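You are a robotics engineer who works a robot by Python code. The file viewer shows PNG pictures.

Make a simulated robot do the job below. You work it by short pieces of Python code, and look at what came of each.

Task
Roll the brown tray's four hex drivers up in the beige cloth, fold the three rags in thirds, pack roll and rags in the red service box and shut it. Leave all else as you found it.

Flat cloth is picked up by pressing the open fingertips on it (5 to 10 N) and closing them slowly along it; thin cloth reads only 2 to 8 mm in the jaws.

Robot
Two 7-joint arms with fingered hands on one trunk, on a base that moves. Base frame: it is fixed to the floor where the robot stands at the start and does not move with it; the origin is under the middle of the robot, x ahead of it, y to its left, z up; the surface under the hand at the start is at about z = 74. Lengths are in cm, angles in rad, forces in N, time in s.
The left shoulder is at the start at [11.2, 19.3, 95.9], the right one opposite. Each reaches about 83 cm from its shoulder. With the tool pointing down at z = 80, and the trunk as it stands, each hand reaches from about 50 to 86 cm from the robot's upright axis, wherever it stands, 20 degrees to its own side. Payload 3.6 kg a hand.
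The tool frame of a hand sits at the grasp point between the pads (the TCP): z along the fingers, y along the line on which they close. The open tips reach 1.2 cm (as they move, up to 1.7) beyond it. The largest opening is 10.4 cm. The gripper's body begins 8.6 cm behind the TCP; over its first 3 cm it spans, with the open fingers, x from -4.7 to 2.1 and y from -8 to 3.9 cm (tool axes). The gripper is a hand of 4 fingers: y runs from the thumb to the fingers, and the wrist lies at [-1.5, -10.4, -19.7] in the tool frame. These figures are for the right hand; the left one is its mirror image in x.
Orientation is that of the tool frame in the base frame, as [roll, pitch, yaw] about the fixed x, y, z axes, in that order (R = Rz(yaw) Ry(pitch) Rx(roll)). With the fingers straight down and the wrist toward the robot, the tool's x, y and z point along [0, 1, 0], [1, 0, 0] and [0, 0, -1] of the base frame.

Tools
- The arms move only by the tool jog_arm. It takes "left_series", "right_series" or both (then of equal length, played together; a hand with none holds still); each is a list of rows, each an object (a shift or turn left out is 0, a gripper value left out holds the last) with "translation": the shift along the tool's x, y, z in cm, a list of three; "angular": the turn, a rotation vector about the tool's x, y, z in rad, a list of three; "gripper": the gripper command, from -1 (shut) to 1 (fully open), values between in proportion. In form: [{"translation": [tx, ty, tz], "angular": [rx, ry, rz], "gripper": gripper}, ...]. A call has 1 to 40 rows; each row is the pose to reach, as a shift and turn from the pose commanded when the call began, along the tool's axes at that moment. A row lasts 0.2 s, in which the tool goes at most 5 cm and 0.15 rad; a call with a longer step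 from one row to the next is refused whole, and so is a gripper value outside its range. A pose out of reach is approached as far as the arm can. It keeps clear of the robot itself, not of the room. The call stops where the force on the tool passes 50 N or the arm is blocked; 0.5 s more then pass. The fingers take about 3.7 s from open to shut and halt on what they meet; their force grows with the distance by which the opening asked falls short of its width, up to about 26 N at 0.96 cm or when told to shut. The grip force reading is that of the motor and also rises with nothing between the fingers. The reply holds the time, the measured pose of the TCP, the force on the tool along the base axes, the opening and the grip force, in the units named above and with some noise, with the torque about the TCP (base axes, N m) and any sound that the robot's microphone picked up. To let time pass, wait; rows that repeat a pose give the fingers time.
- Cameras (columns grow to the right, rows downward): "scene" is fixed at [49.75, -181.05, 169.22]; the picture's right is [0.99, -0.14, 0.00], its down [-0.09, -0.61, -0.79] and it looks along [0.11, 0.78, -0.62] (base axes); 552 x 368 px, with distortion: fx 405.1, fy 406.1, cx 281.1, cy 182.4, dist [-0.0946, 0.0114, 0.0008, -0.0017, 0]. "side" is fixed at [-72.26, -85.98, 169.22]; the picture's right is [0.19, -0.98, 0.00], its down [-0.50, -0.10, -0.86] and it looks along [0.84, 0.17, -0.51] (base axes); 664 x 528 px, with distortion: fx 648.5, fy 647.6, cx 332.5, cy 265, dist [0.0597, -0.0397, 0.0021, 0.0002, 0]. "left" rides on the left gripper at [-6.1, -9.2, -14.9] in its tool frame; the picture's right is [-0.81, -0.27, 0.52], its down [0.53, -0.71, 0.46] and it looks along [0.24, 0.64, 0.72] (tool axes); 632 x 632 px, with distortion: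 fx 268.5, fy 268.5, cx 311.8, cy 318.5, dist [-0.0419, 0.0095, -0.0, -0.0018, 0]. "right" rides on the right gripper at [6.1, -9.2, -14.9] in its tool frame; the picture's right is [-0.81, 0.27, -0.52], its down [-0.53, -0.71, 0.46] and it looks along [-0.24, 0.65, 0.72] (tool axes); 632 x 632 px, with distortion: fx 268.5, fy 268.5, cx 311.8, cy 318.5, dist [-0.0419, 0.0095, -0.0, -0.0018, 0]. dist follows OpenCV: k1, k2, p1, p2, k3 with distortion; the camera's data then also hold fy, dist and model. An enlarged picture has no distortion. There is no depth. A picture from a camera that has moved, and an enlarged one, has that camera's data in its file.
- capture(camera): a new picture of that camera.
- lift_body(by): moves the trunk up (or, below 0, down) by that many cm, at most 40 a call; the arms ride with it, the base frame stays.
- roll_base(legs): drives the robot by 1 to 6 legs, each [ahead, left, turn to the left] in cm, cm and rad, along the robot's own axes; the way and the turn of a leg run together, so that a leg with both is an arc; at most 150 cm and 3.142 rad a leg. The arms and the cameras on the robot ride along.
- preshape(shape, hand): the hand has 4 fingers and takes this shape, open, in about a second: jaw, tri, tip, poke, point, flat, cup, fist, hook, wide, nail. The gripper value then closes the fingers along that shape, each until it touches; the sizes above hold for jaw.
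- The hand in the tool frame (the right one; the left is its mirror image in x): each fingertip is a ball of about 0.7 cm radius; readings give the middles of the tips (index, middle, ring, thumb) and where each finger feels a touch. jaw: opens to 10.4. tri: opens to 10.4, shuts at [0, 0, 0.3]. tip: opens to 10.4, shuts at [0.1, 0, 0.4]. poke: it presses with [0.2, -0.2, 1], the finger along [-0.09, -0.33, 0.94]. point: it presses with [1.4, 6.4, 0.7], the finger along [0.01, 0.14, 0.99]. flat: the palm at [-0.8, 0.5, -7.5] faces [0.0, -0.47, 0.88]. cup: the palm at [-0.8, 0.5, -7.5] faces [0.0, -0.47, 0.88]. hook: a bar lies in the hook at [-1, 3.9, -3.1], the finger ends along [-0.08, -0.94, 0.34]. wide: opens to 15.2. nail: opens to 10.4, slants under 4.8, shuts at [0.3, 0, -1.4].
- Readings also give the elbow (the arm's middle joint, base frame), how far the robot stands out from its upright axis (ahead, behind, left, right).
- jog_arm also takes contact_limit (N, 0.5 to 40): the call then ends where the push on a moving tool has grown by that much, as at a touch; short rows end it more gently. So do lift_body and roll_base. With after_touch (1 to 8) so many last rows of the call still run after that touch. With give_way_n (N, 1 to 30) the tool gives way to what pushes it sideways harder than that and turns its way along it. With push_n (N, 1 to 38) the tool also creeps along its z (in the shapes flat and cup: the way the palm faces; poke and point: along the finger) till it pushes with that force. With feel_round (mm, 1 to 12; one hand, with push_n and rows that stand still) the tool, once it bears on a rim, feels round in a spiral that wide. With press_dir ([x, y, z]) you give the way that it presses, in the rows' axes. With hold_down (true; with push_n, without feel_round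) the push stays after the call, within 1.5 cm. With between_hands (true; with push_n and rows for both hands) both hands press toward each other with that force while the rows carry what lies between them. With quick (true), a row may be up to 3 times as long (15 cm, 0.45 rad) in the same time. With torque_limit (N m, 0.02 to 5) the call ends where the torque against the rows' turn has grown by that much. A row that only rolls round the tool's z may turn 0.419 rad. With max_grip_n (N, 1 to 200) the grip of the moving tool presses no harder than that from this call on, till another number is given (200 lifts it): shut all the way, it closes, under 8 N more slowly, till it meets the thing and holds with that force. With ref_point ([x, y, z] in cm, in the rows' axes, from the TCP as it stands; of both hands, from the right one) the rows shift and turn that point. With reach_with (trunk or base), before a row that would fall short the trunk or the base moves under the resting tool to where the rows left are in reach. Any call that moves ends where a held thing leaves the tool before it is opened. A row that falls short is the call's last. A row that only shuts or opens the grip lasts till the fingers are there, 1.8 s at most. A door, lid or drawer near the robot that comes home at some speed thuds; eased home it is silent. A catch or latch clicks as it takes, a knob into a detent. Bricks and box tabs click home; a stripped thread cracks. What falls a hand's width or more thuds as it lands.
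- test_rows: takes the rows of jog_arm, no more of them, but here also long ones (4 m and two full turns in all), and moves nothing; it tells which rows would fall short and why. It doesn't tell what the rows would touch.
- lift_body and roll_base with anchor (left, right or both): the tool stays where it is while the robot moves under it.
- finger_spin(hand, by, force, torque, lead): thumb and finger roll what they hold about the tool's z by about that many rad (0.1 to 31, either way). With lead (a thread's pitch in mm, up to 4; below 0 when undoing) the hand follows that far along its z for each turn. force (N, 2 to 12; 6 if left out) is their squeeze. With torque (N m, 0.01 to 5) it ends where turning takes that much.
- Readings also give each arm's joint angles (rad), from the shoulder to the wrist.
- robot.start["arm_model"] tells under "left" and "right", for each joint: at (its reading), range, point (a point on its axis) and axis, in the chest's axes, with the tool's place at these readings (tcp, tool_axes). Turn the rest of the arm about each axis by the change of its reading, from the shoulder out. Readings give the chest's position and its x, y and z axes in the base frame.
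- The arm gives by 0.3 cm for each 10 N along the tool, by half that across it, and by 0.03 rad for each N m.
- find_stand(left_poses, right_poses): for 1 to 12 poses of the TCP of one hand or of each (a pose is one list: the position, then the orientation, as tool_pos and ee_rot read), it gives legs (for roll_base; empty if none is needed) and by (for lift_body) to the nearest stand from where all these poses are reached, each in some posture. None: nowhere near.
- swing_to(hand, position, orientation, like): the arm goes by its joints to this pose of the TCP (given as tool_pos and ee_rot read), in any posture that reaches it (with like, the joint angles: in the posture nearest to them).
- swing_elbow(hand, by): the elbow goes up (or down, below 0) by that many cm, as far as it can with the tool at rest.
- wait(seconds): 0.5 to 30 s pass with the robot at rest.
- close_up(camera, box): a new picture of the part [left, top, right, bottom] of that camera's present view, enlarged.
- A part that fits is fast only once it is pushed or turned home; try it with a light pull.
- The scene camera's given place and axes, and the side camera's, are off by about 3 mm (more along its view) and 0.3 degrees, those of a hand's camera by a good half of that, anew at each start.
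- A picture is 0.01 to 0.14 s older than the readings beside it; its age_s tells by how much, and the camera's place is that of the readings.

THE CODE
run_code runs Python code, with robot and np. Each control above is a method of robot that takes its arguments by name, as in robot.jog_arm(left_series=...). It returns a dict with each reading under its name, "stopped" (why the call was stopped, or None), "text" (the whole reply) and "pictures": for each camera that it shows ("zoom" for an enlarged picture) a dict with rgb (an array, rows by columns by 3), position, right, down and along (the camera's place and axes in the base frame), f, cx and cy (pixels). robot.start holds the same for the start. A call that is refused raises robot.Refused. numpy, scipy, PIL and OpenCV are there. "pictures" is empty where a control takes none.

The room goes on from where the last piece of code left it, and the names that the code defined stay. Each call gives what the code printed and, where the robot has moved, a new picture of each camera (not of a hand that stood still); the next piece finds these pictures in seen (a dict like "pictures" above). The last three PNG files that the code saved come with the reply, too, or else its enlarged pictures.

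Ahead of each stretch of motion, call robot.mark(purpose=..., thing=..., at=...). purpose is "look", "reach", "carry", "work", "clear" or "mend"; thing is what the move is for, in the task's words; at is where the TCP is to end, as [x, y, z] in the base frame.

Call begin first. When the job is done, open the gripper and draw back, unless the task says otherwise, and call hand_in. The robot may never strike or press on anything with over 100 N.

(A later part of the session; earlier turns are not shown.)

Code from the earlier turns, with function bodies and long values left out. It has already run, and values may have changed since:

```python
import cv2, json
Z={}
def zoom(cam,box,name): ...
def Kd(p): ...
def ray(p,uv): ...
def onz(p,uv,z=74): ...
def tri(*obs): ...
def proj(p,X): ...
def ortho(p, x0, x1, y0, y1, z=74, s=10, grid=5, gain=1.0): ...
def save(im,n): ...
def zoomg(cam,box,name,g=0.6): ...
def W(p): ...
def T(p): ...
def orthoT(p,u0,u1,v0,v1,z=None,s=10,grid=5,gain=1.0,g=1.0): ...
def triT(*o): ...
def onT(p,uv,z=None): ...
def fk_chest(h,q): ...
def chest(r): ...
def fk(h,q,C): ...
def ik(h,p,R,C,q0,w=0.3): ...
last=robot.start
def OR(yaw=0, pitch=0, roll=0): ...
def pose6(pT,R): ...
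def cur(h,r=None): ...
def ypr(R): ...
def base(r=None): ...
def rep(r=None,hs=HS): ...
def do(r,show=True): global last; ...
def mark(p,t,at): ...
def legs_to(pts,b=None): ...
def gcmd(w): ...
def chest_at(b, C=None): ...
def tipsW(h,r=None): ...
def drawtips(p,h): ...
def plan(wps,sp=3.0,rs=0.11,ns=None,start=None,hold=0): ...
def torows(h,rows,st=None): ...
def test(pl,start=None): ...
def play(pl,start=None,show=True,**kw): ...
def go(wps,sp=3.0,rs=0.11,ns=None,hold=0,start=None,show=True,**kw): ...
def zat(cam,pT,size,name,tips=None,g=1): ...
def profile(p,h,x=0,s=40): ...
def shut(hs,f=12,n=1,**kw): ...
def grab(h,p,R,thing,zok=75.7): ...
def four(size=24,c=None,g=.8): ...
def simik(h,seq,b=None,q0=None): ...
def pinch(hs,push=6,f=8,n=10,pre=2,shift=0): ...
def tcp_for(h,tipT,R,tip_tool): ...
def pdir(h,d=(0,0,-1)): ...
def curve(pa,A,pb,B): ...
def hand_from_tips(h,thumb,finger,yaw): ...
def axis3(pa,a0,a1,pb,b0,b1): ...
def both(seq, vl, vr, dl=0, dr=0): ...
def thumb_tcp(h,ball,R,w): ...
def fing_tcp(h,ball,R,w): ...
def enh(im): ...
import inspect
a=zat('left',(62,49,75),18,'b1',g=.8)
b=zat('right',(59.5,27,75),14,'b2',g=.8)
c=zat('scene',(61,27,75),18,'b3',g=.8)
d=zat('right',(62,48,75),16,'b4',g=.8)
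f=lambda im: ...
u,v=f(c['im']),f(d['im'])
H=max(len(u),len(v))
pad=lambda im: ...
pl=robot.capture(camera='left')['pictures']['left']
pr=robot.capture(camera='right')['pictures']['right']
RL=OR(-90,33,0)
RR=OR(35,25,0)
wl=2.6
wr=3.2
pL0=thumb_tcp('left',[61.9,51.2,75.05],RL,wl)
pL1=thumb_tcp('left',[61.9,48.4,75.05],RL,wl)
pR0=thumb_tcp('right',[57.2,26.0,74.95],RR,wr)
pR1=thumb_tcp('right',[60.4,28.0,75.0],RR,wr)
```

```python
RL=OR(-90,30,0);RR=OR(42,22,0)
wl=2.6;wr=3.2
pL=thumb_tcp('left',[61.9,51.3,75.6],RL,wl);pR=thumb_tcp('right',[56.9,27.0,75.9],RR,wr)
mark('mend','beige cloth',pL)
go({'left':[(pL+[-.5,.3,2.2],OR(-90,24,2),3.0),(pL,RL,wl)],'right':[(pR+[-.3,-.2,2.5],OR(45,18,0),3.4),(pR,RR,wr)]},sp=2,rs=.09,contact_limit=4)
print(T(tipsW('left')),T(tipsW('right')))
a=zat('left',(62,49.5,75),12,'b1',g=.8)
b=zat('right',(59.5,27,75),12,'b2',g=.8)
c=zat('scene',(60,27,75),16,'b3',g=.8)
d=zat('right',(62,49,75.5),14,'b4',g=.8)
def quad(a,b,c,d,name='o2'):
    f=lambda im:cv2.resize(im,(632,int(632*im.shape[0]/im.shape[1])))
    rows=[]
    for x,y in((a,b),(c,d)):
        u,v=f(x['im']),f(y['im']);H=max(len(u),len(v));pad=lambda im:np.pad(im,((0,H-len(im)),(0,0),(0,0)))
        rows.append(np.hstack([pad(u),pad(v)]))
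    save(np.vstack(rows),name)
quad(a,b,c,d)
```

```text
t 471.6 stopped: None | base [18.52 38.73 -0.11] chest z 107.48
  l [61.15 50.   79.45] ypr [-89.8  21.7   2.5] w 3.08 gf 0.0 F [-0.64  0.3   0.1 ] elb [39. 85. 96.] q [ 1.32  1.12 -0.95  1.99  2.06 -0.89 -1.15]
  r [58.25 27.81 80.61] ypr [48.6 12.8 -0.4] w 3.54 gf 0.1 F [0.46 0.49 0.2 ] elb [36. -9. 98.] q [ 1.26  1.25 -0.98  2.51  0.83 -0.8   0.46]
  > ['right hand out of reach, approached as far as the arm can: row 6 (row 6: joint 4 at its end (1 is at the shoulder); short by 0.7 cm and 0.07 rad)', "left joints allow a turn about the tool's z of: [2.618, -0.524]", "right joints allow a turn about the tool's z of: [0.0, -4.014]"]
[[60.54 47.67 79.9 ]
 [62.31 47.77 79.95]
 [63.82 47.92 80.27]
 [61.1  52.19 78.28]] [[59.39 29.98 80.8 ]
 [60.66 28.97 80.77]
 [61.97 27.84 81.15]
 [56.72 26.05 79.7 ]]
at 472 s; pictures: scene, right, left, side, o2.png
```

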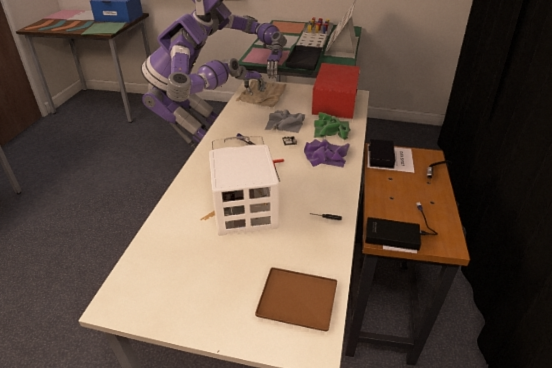

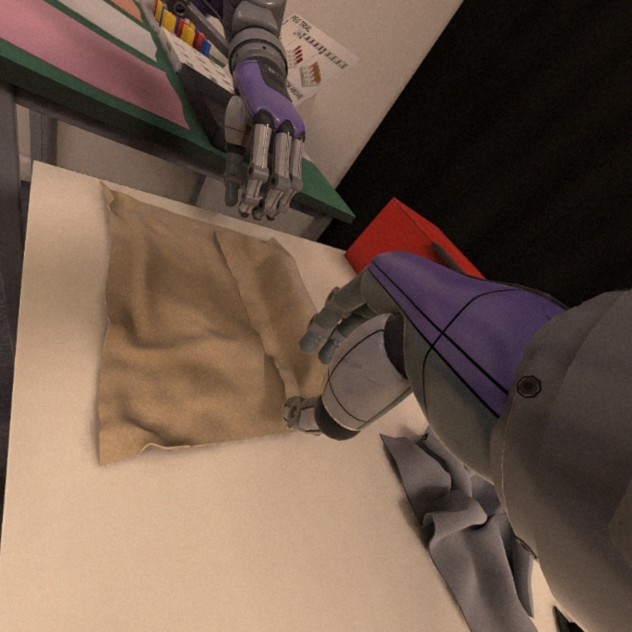

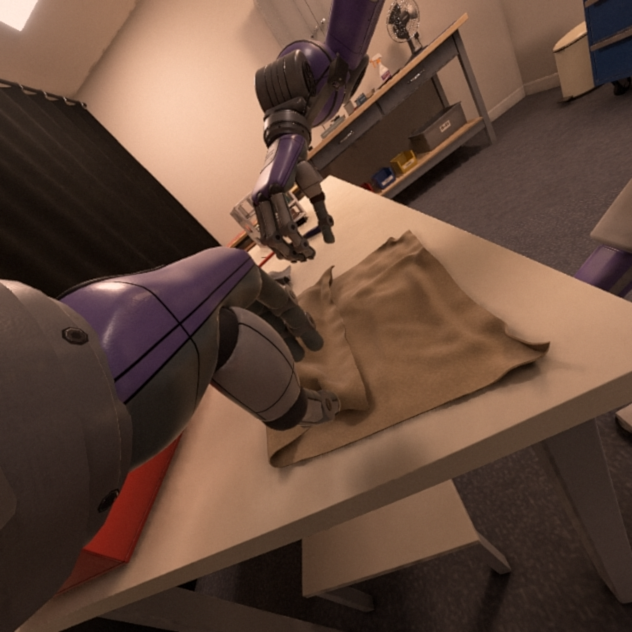

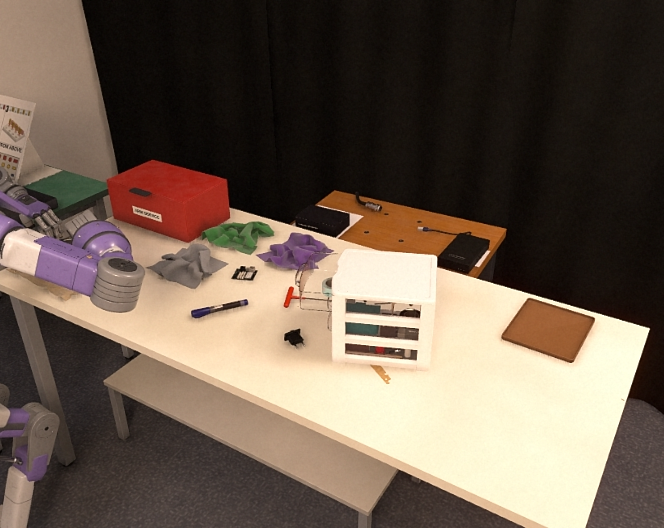

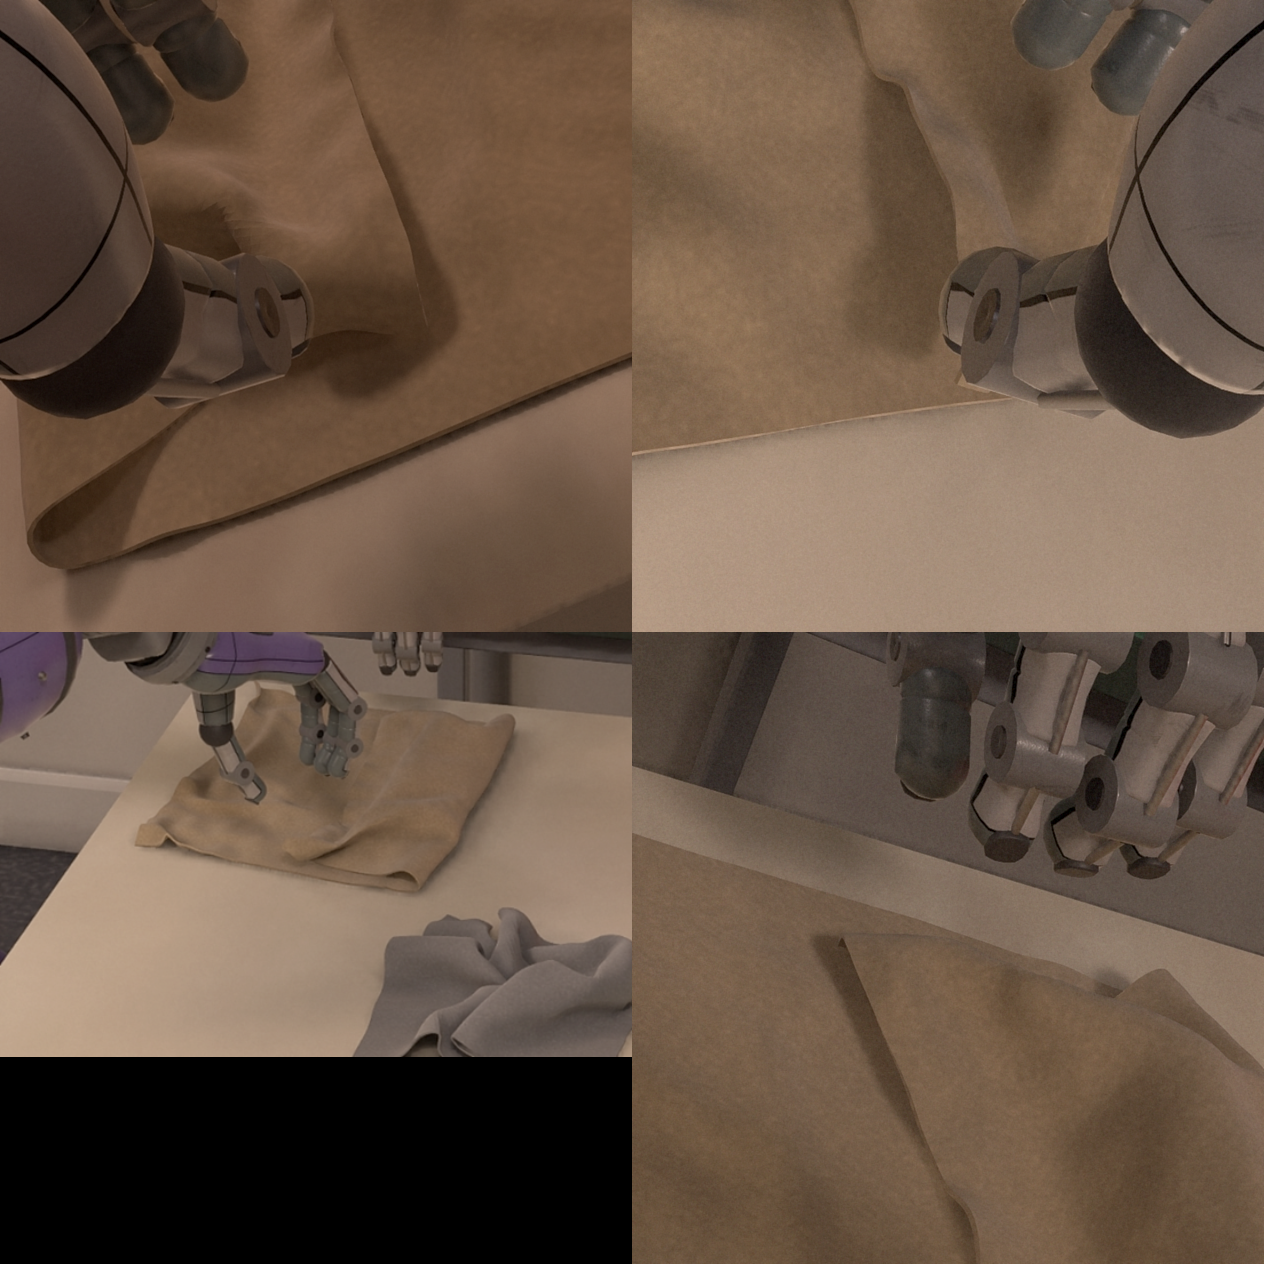

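```python
print(triT((Z['b1'],(428,330)),(Z['b4'],(211,306))))
for uv in[(390,335),(350,331),(315,337),(200,405),(150,435)]:
    print(uv,[onT(Z['b1'],uv,z).round(1) for z in(74.8,75.4,76)])
for uv in[(260,303),(310,310),(350,322),(400,338),(480,364)]:
    print(uv,[onT(Z['b4'],uv,z).round(1) for z in(74.8,75.4,76)])
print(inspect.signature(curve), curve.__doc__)
for y,p in[(48,22),(52,22),(55,25)]:
    R=OR(y,p,0);simik('right',[(thumb_tcp('right',[57.0,26.6,77.5],OR(y,16),wr),OR(y,16)),(thumb_tcp('right',[57.0,26.8,75.0],R,wr),R)])
```

```text
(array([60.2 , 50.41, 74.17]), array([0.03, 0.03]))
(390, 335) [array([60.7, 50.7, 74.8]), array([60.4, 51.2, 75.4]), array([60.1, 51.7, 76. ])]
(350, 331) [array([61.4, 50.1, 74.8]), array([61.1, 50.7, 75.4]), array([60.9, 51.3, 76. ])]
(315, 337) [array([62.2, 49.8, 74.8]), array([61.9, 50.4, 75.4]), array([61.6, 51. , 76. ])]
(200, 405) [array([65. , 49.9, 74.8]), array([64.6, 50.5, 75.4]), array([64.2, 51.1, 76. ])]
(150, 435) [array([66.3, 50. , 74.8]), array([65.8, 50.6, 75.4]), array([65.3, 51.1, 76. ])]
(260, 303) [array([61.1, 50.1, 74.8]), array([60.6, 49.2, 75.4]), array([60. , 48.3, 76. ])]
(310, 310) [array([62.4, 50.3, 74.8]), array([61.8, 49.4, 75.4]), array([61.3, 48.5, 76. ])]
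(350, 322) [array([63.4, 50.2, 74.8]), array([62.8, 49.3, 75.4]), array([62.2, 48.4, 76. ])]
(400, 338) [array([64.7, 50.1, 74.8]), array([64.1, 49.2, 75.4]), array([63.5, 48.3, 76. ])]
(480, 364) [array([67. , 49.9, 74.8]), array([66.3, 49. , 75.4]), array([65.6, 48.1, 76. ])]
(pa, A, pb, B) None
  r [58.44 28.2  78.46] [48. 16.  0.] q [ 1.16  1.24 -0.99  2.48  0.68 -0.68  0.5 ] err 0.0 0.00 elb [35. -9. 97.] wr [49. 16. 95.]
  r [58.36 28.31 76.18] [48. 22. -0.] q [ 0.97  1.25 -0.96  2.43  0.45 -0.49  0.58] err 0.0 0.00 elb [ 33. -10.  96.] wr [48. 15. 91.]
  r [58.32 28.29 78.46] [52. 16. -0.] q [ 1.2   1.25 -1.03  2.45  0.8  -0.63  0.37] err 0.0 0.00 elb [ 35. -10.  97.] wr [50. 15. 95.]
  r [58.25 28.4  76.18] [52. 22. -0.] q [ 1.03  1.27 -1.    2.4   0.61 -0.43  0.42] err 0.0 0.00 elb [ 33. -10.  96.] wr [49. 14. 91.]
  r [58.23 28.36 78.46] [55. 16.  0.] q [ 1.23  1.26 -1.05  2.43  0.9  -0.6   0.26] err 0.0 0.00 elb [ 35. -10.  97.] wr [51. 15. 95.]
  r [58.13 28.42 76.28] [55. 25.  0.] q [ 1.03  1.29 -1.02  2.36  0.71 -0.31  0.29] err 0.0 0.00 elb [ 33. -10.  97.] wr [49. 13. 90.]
at 472 s; pictures: none, as the robot has not moved
```

```python
RL=OR(-90,21,0);RR=OR(50,22,0)
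L=[(thumb_tcp('left',[61.7,51.6,76.6],RL,3.2),RL,3.2),(thumb_tcp('left',[61.8,51.4,75.0],RL,3.2),RL,3.2),(thumb_tcp('left',[61.8,50.5,74.98],RL,2.4),RL,2.4),(thumb_tcp('left',[61.8,49.6,75.05],RL,1.5),RL,1.5)]
Rr=[(thumb_tcp('right',[56.9,26.6,77.2],OR(50,17),3.2),OR(50,17),3.2),(thumb_tcp('right',[57.1,26.9,75.0],RR,3.0),RR,3.0),(thumb_tcp('right',[58.6,27.2,74.98],RR,2.8),RR,2.8),(thumb_tcp('right',[60.1,27.5,75.05],RR,2.6),RR,2.6)]
mark('mend','beige cloth',L[-1][0])
r=go({'left':L,'right':Rr},ns=[4,4,4,4],contact_limit=5)
print(T(tipsW('left')),T(tipsW('right')))
quad(zat('left',(62,49,75),10,'b1',g=.8),zat('right',(60.5,27.5,75),10,'b2',g=.8),zat('scene',(60,27,75),16,'b3',g=.8),zat('right',(62,49,75.5),12,'b4',g=.8))
```

```text
t 475.7 stopped: None | base [18.52 38.73 -0.11] chest z 107.47
  l [61.79 48.4  75.92] ypr [-90.1  20.8  -0.1] w 1.42 gf 0.1 F [-0.27  0.43  0.5 ] elb [41. 83. 94.] q [ 1.34  1.02 -1.02  1.89  2.02 -0.91 -1.16]
  r [61.17 28.88 76.12] ypr [50.1 22.   0.2] w 2.18 gf 1.6 F [0.35 0.77 0.3 ] elb [36. -9. 95.] q [ 1.15  1.2  -1.07  2.32  0.64 -0.46  0.43]
  > ["left joints allow a turn about the tool's z of: [2.618, -0.524]", "right joints allow a turn about the tool's z of: [2.269, -0.175]"]
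[[61.16 46.88 76.14]
 [62.85 46.94 76.08]
 [64.48 46.99 76.45]
 [61.84 49.7  75.09]] [[61.71 30.46 76.41]
 [63.22 29.56 76.47]
 [64.11 28.08 76.65]
 [60.38 27.93 75.39]]
at 476 s; pictures: scene, right, left, side, o2.png
```

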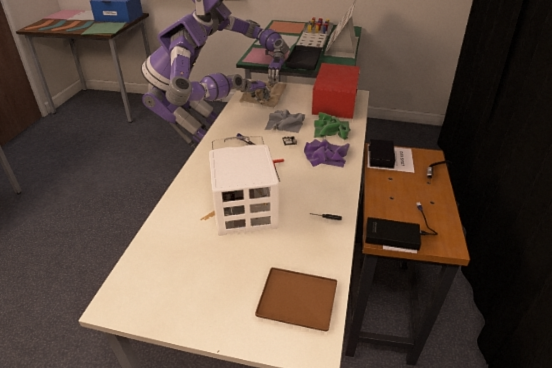

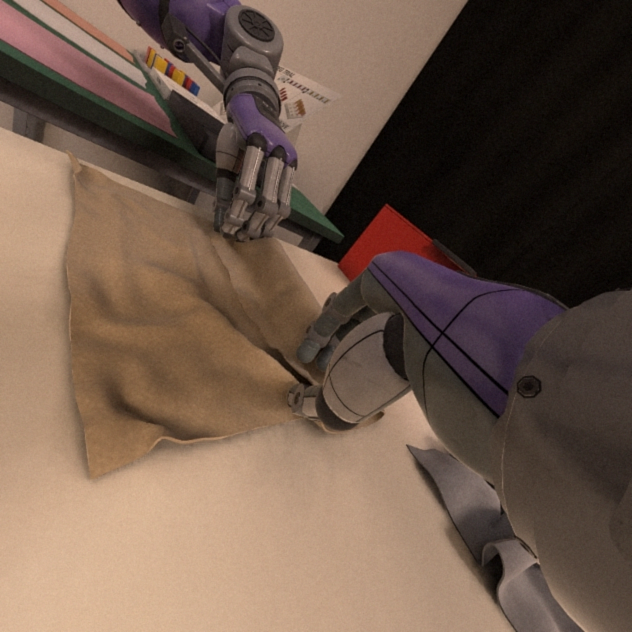

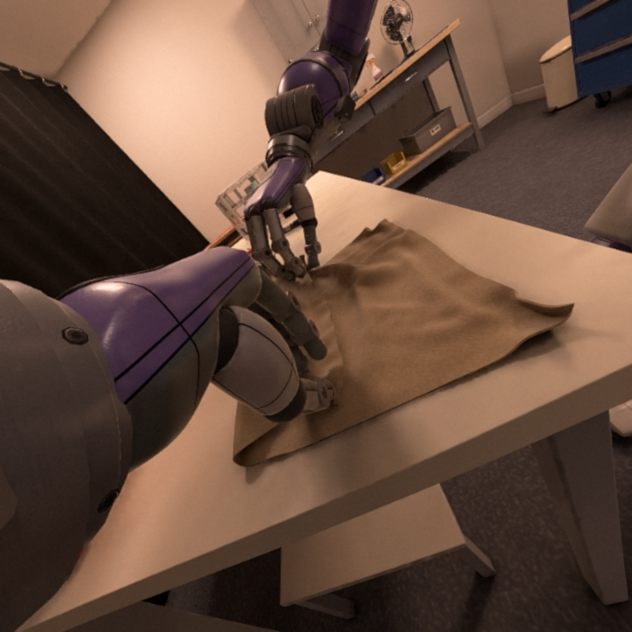

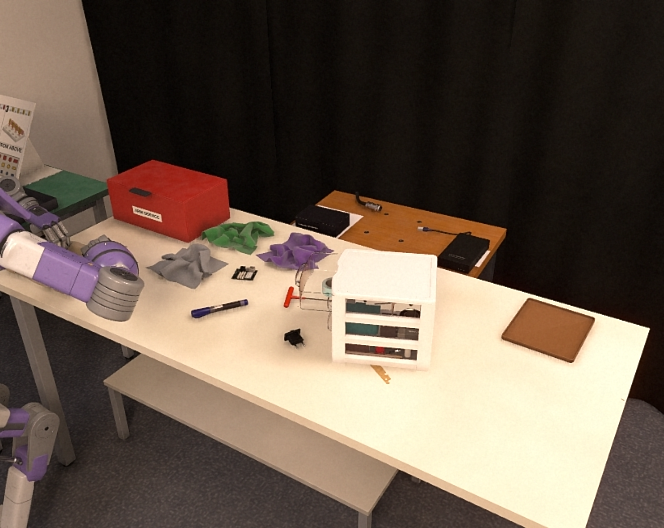

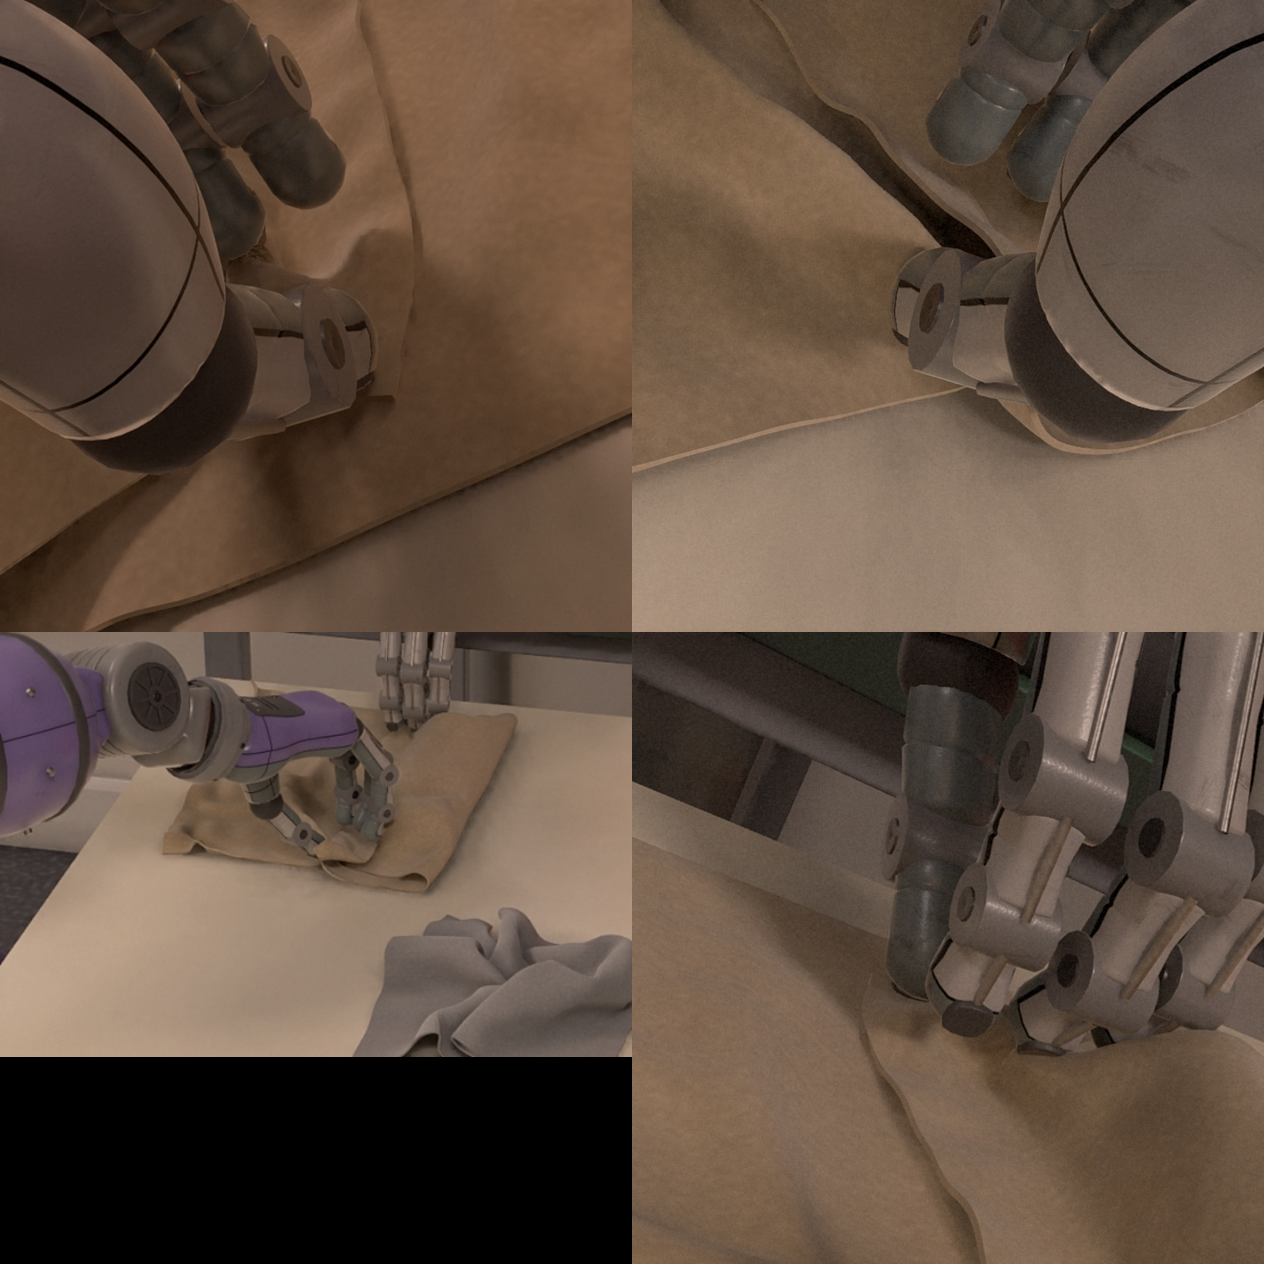

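```python
quad(zat('left',(61,27.5,75.5),12,'b1',g=.7),zat('right',(62,27,75),16,'b2',g=.7),zat('scene',(62,27,75.5),10,'b3',g=.7),zat('left',(61.5,48.5,75),7,'b4',g=.7))
pl=robot.capture(camera='left')['pictures']['left'];pr=robot.capture(camera='right')['pictures']['right']
save(np.hstack([orthoT(pl,44,76,22,56,74.4,18,2,g=.8),orthoT(pr,44,76,22,56,74.4,18,2,g=.8)]),'o1')
```

```text
at 476 s; pictures: o2.png, o1.png
```

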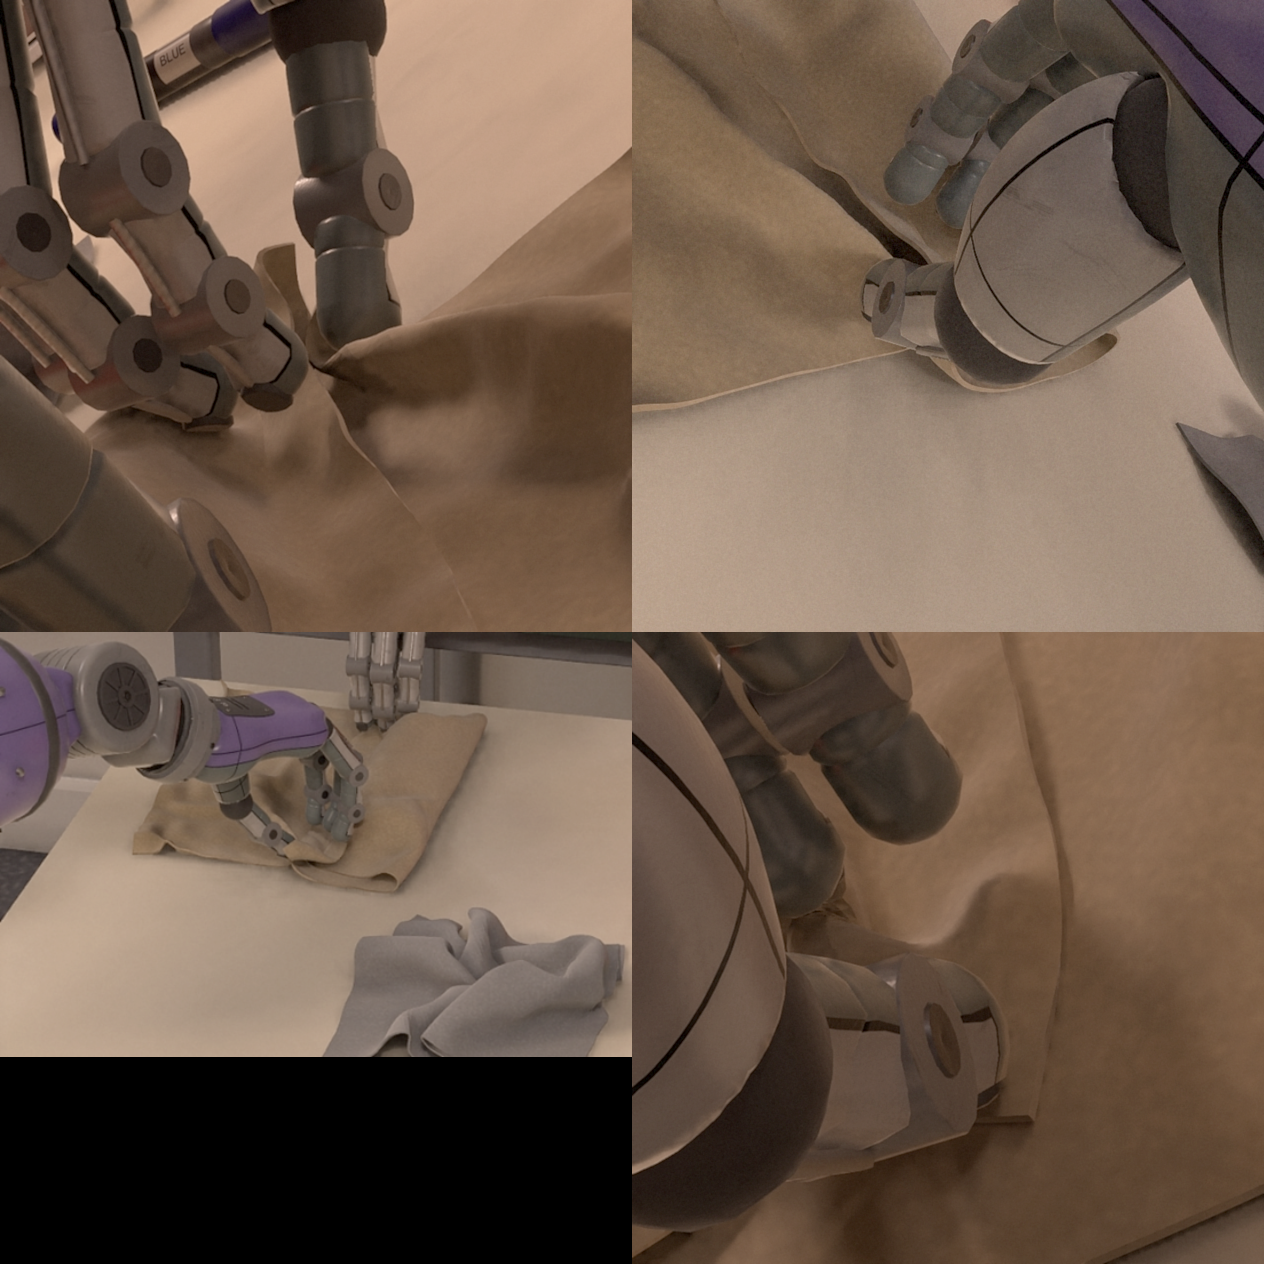

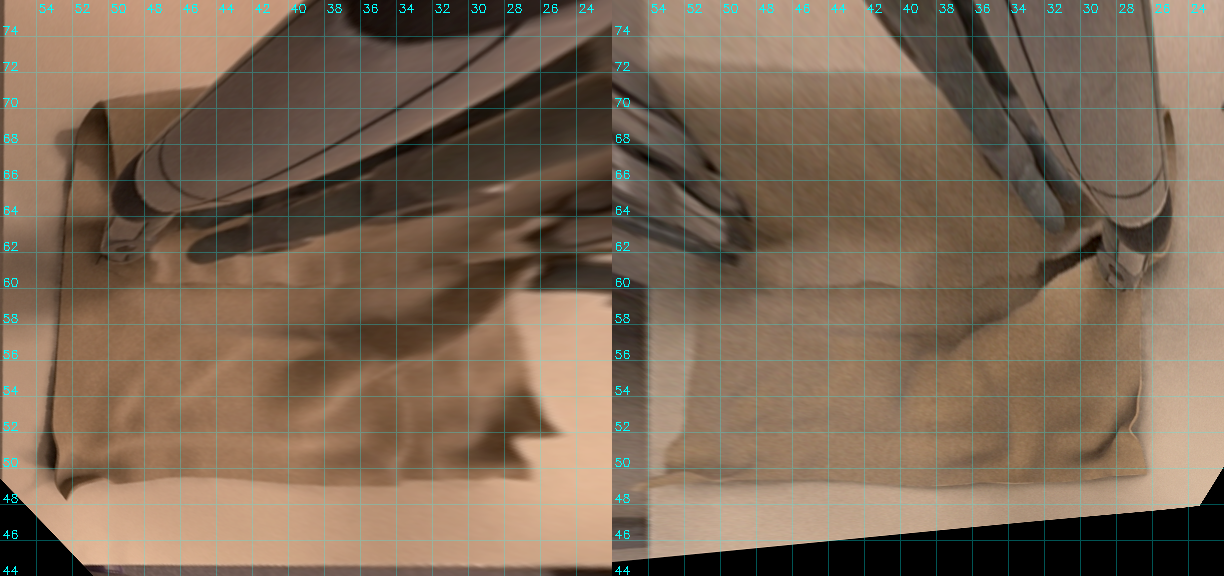

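```python
print(Z['b3']['im'].shape)
q=zat('scene',(62,27,75.5),8,'c3',g=.7)
im=cv2.resize(q['im'][100:300,150:400],None,fx=4,fy=4,interpolation=cv2.INTER_CUBIC)
save(im,'o1')
for uv in[(295,243),(258,250),(300,310),(320,365),(350,435),(345,345),(440,315)]:
    print(uv,[onT(Z['b1'],uv,z).round(1) for z in(75,76,77)])
print(T(Z['b1']['position']))
```

```text
(372, 552, 3)
(295, 243) [array([61.5, 20.2, 75. ]), array([61. , 23.8, 76. ]), array([60.5, 27.5, 77. ])]
(258, 250) [array([62.4, 18.8, 75. ]), array([61.9, 22.5, 76. ]), array([61.3, 26.3, 77. ])]
(300, 310) [array([61.6, 24.6, 75. ]), array([61.1, 27.8, 76. ]), array([60.6, 31.1, 77. ])]
(320, 365) [array([61.4, 28.2, 75. ]), array([60.9, 31.1, 76. ]), array([60.4, 34.1, 77. ])]
(350, 435) [array([61.1, 32.2, 75. ]), array([60.6, 34.8, 76. ]), array([60.1, 37.4, 77. ])]
(345, 345) [array([60.8, 28.1, 75. ]), array([60.4, 31. , 76. ]), array([59.9, 34. , 77. ])]
(440, 315) [array([58.8, 29.8, 75. ]), array([58.6, 32.6, 76. ]), array([58.3, 35.4, 77. ])]
[55.74 62.26 86.58]
at 476 s; pictures: o1.png
```

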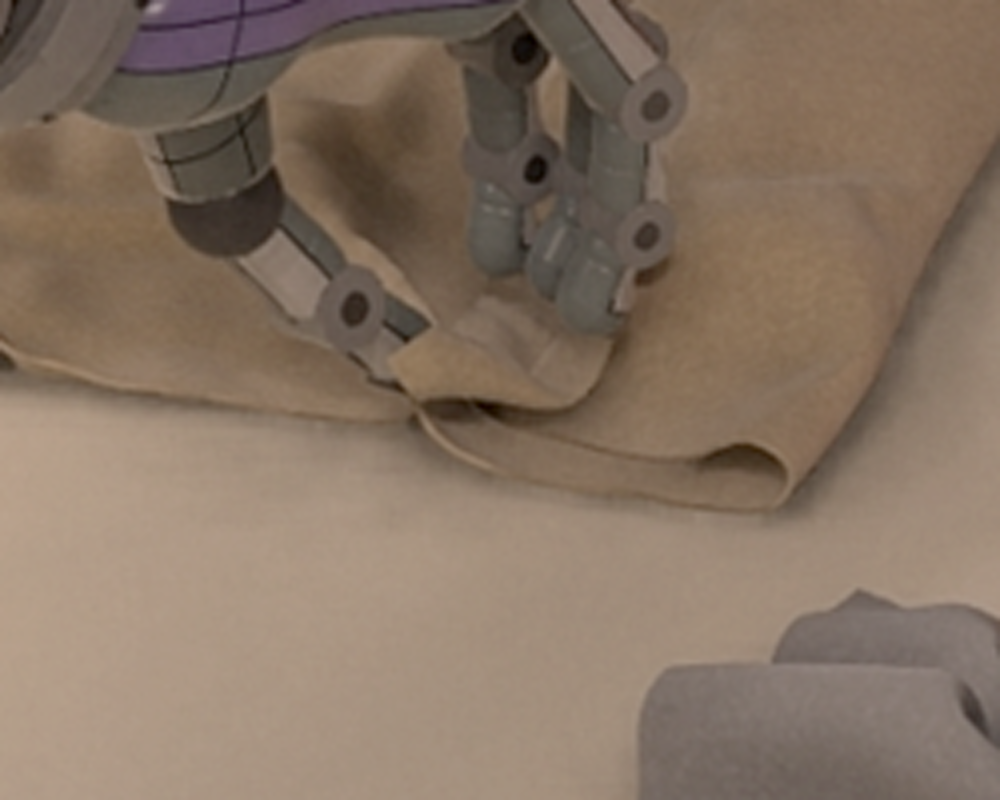

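```python
RL2=OR(-90,12,0)
pl_,Rl_=cur('left')
L=[(pl_,Rl_,1.5),(pl_,Rl_,1.5),(thumb_tcp('left',[61.85,49.45,75.03],OR(-90,16),0.9),OR(-90,16),0.9),(thumb_tcp('left',[61.85,49.0,75.05],RL2,0),RL2,0.0)]
Rr=[(thumb_tcp('right',[59.4,27.0,75.6],RR,3.6),RR,3.6),(thumb_tcp('right',[60.0,26.2,75.55],RR,3.4),RR,3.4),(thumb_tcp('right',[61.0,26.6,75.55],OR(50,18),1.9),OR(50,18),1.9),(thumb_tcp('right',[61.4,27.0,75.65],OR(50,14),0),OR(50,14),0.0)]
mark('mend','beige cloth',Rr[-1][0])
r=go({'left':L,'right':Rr},ns=[3,2,4,5],hold=1,contact_limit=7,max_grip_n=12)
print(T(tipsW('left')),T(tipsW('right')))
quad(zat('left',(62,49,75),10,'b1',g=.8),zat('right',(61.5,27.5,75.5),12,'b2',g=.8),zat('scene',(61,27,75),12,'b3',g=.8),zat('left',(61,27.5,75.5),12,'b4',g=.8))
```

```text
t 479.4 stopped: None | base [18.52 38.73 -0.11] chest z 107.47
  l [61.84 48.31 75.47] ypr [-90.1  12.4  -0.2] w 0.46 gf 11.5 F [-0.22  0.02  0.1 ] elb [42. 83. 94.] q [ 1.43  0.99 -1.09  1.93  1.83 -0.95 -0.95]
  r [61.82 27.42 76.18] ypr [49.7 14.  -0.2] w 0.66 gf 12.1 F [0.55 0.52 0.4 ] elb [37. -9. 96.] q [ 1.29  1.19 -1.11  2.31  0.83 -0.64  0.33]
  > ["left joints allow a turn about the tool's z of: [2.793, -2.967]", "right joints allow a turn about the tool's z of: [1.396, -4.363]"]
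[[61.24 47.66 75.29]
 [62.91 47.81 75.4 ]
 [64.51 47.84 75.53]
 [61.81 48.51 75.45]] [[61.84 28.31 76.1 ]
 [63.3  27.44 76.12]
 [64.28 26.07 76.35]
 [61.74 27.34 76.18]]
at 479 s; pictures: scene, right, left, side, o2.png
```

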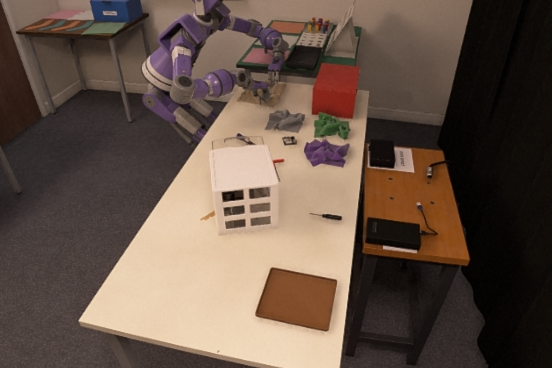

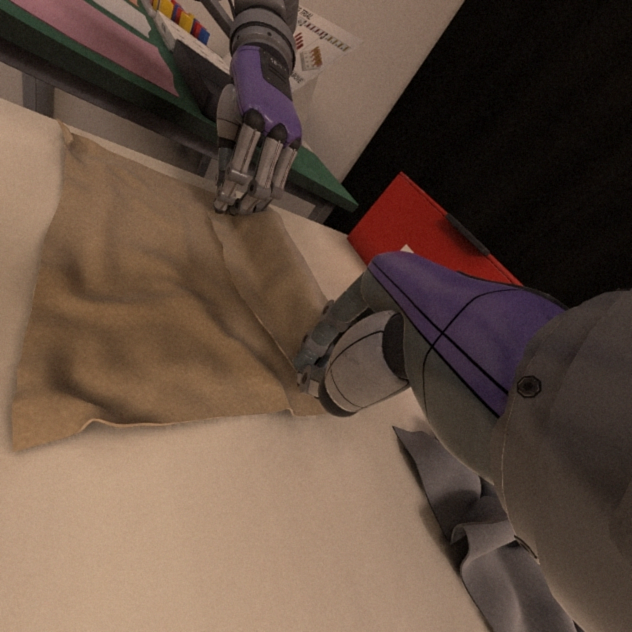

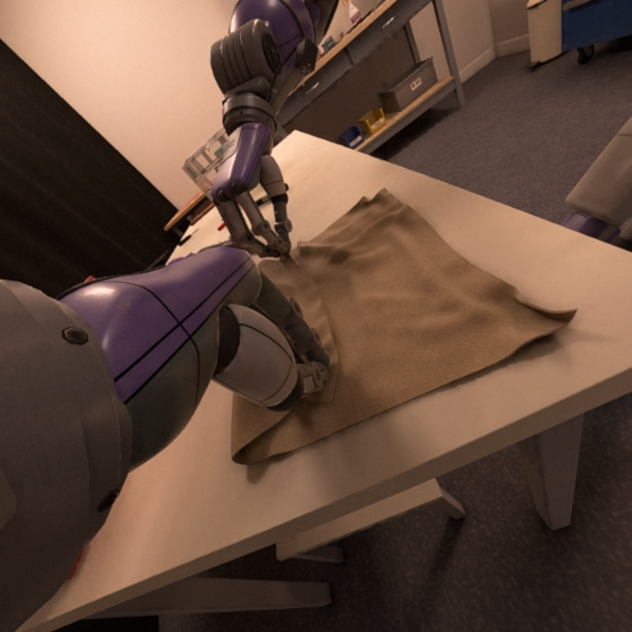

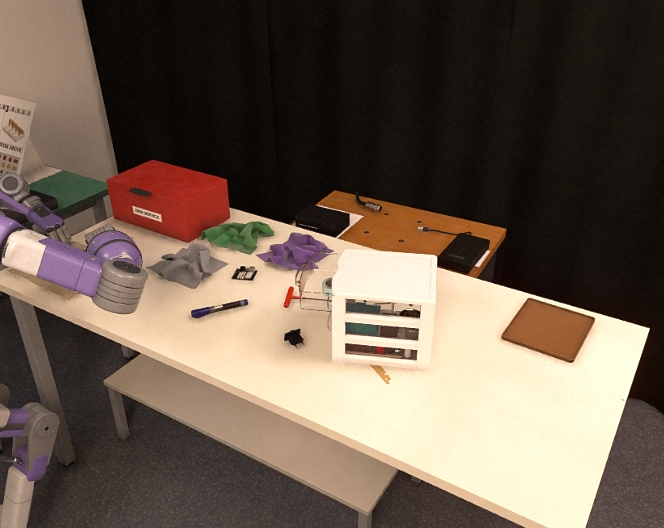

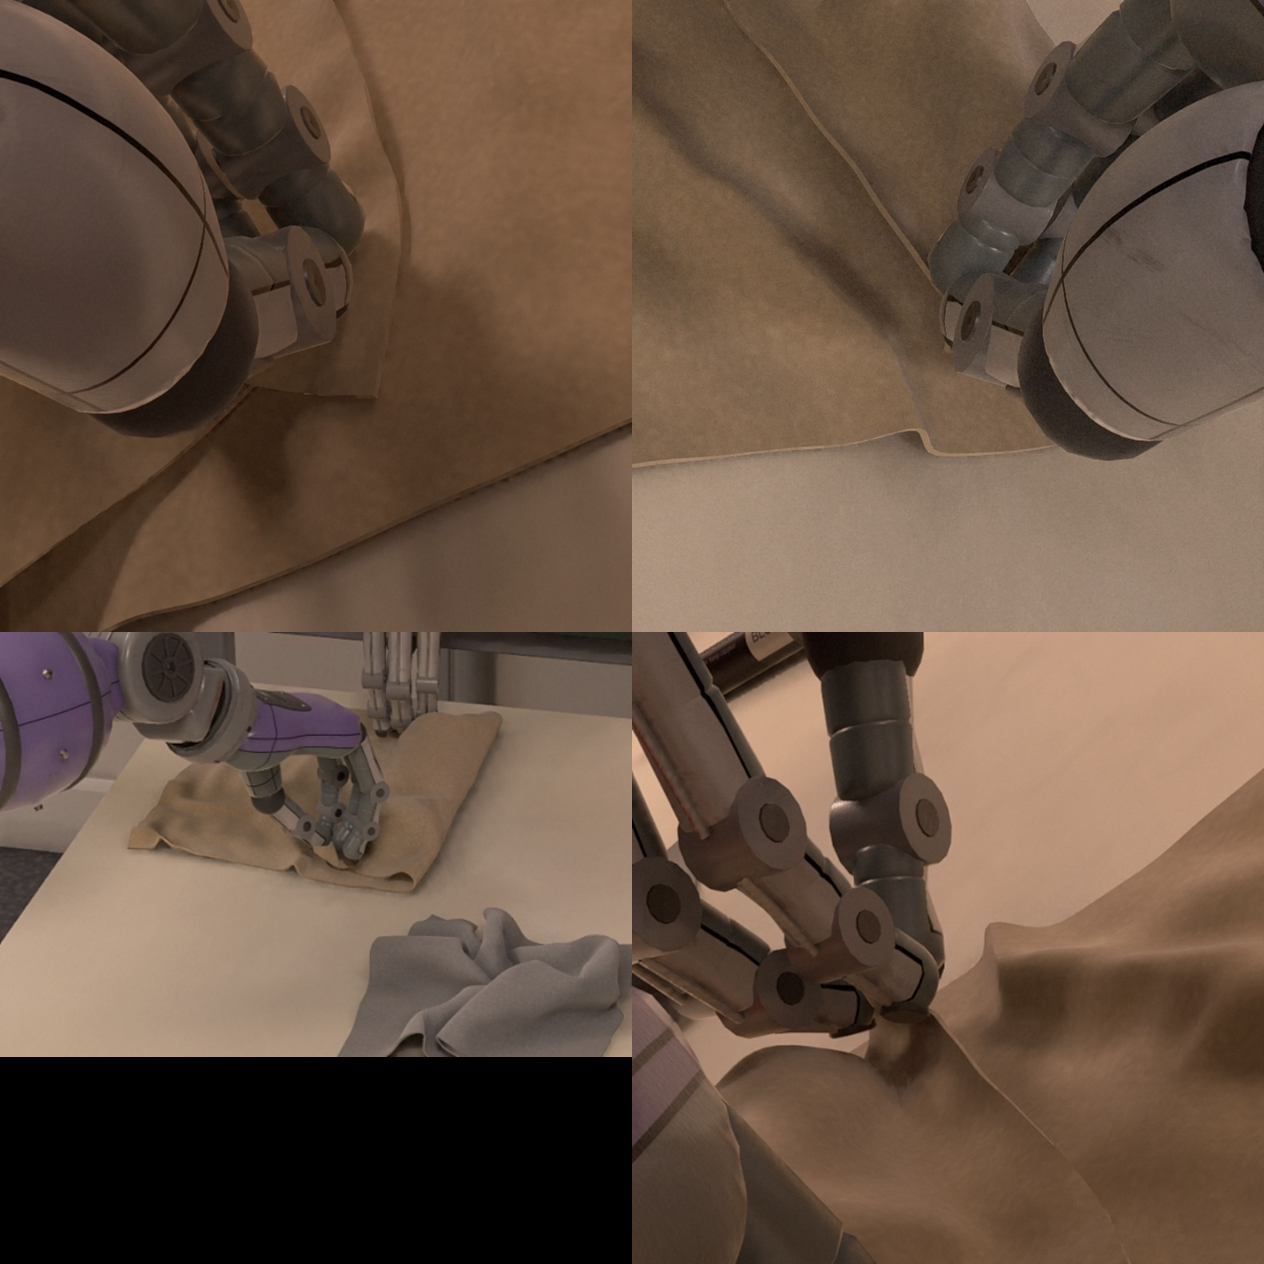

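```python
mark('mend','beige cloth',[62.3,48.2,78.3])
r=go({'left':[([62.3,48.2,78.3],None,0)],'right':[([62.1,27.4,78.6],None,0)]},ns=[4],max_grip_n=12)
quad(zat('left',(62,48.5,77),14,'b1',g=.8),zat('right',(62,27.5,77),14,'b2',g=.8),zat('scene',(61,35,76),24,'b3',g=.8),zat('right',(62,47,76.5),14,'b4',g=.8))
```

```text
t 480.5 stopped: stopped in row 3 (left hand): the held thing left the tool; the commanded pose is now the measured one | base [18.52 38.73 -0.11] chest z 107.47
  l [62.11 48.27 77.46] ypr [-90.1  12.4  -0.2] w 0.0 gf 7.4 F [ 0.13 -0.06  0.1 ] elb [43. 83. 95.] q [ 1.46  1.   -1.07  1.95  1.84 -0.98 -0.92]
  r [62.03 27.42 77.89] ypr [49.7 14.  -0.2] w 0.53 gf 12.0 F [0.42 0.58 0.4 ] elb [37. -9. 97.] q [ 1.32  1.2  -1.09  2.33  0.89 -0.67  0.33]
  > ["left joints allow a turn about the tool's z of: [2.793, -2.967]", "right joints allow a turn about the tool's z of: [1.396, -3.84]", 'stopped in row 3 (left hand): the held thing left the tool; the commanded pose is now the measured one']
at 481 s; pictures: scene, right, left, side, o2.png
```

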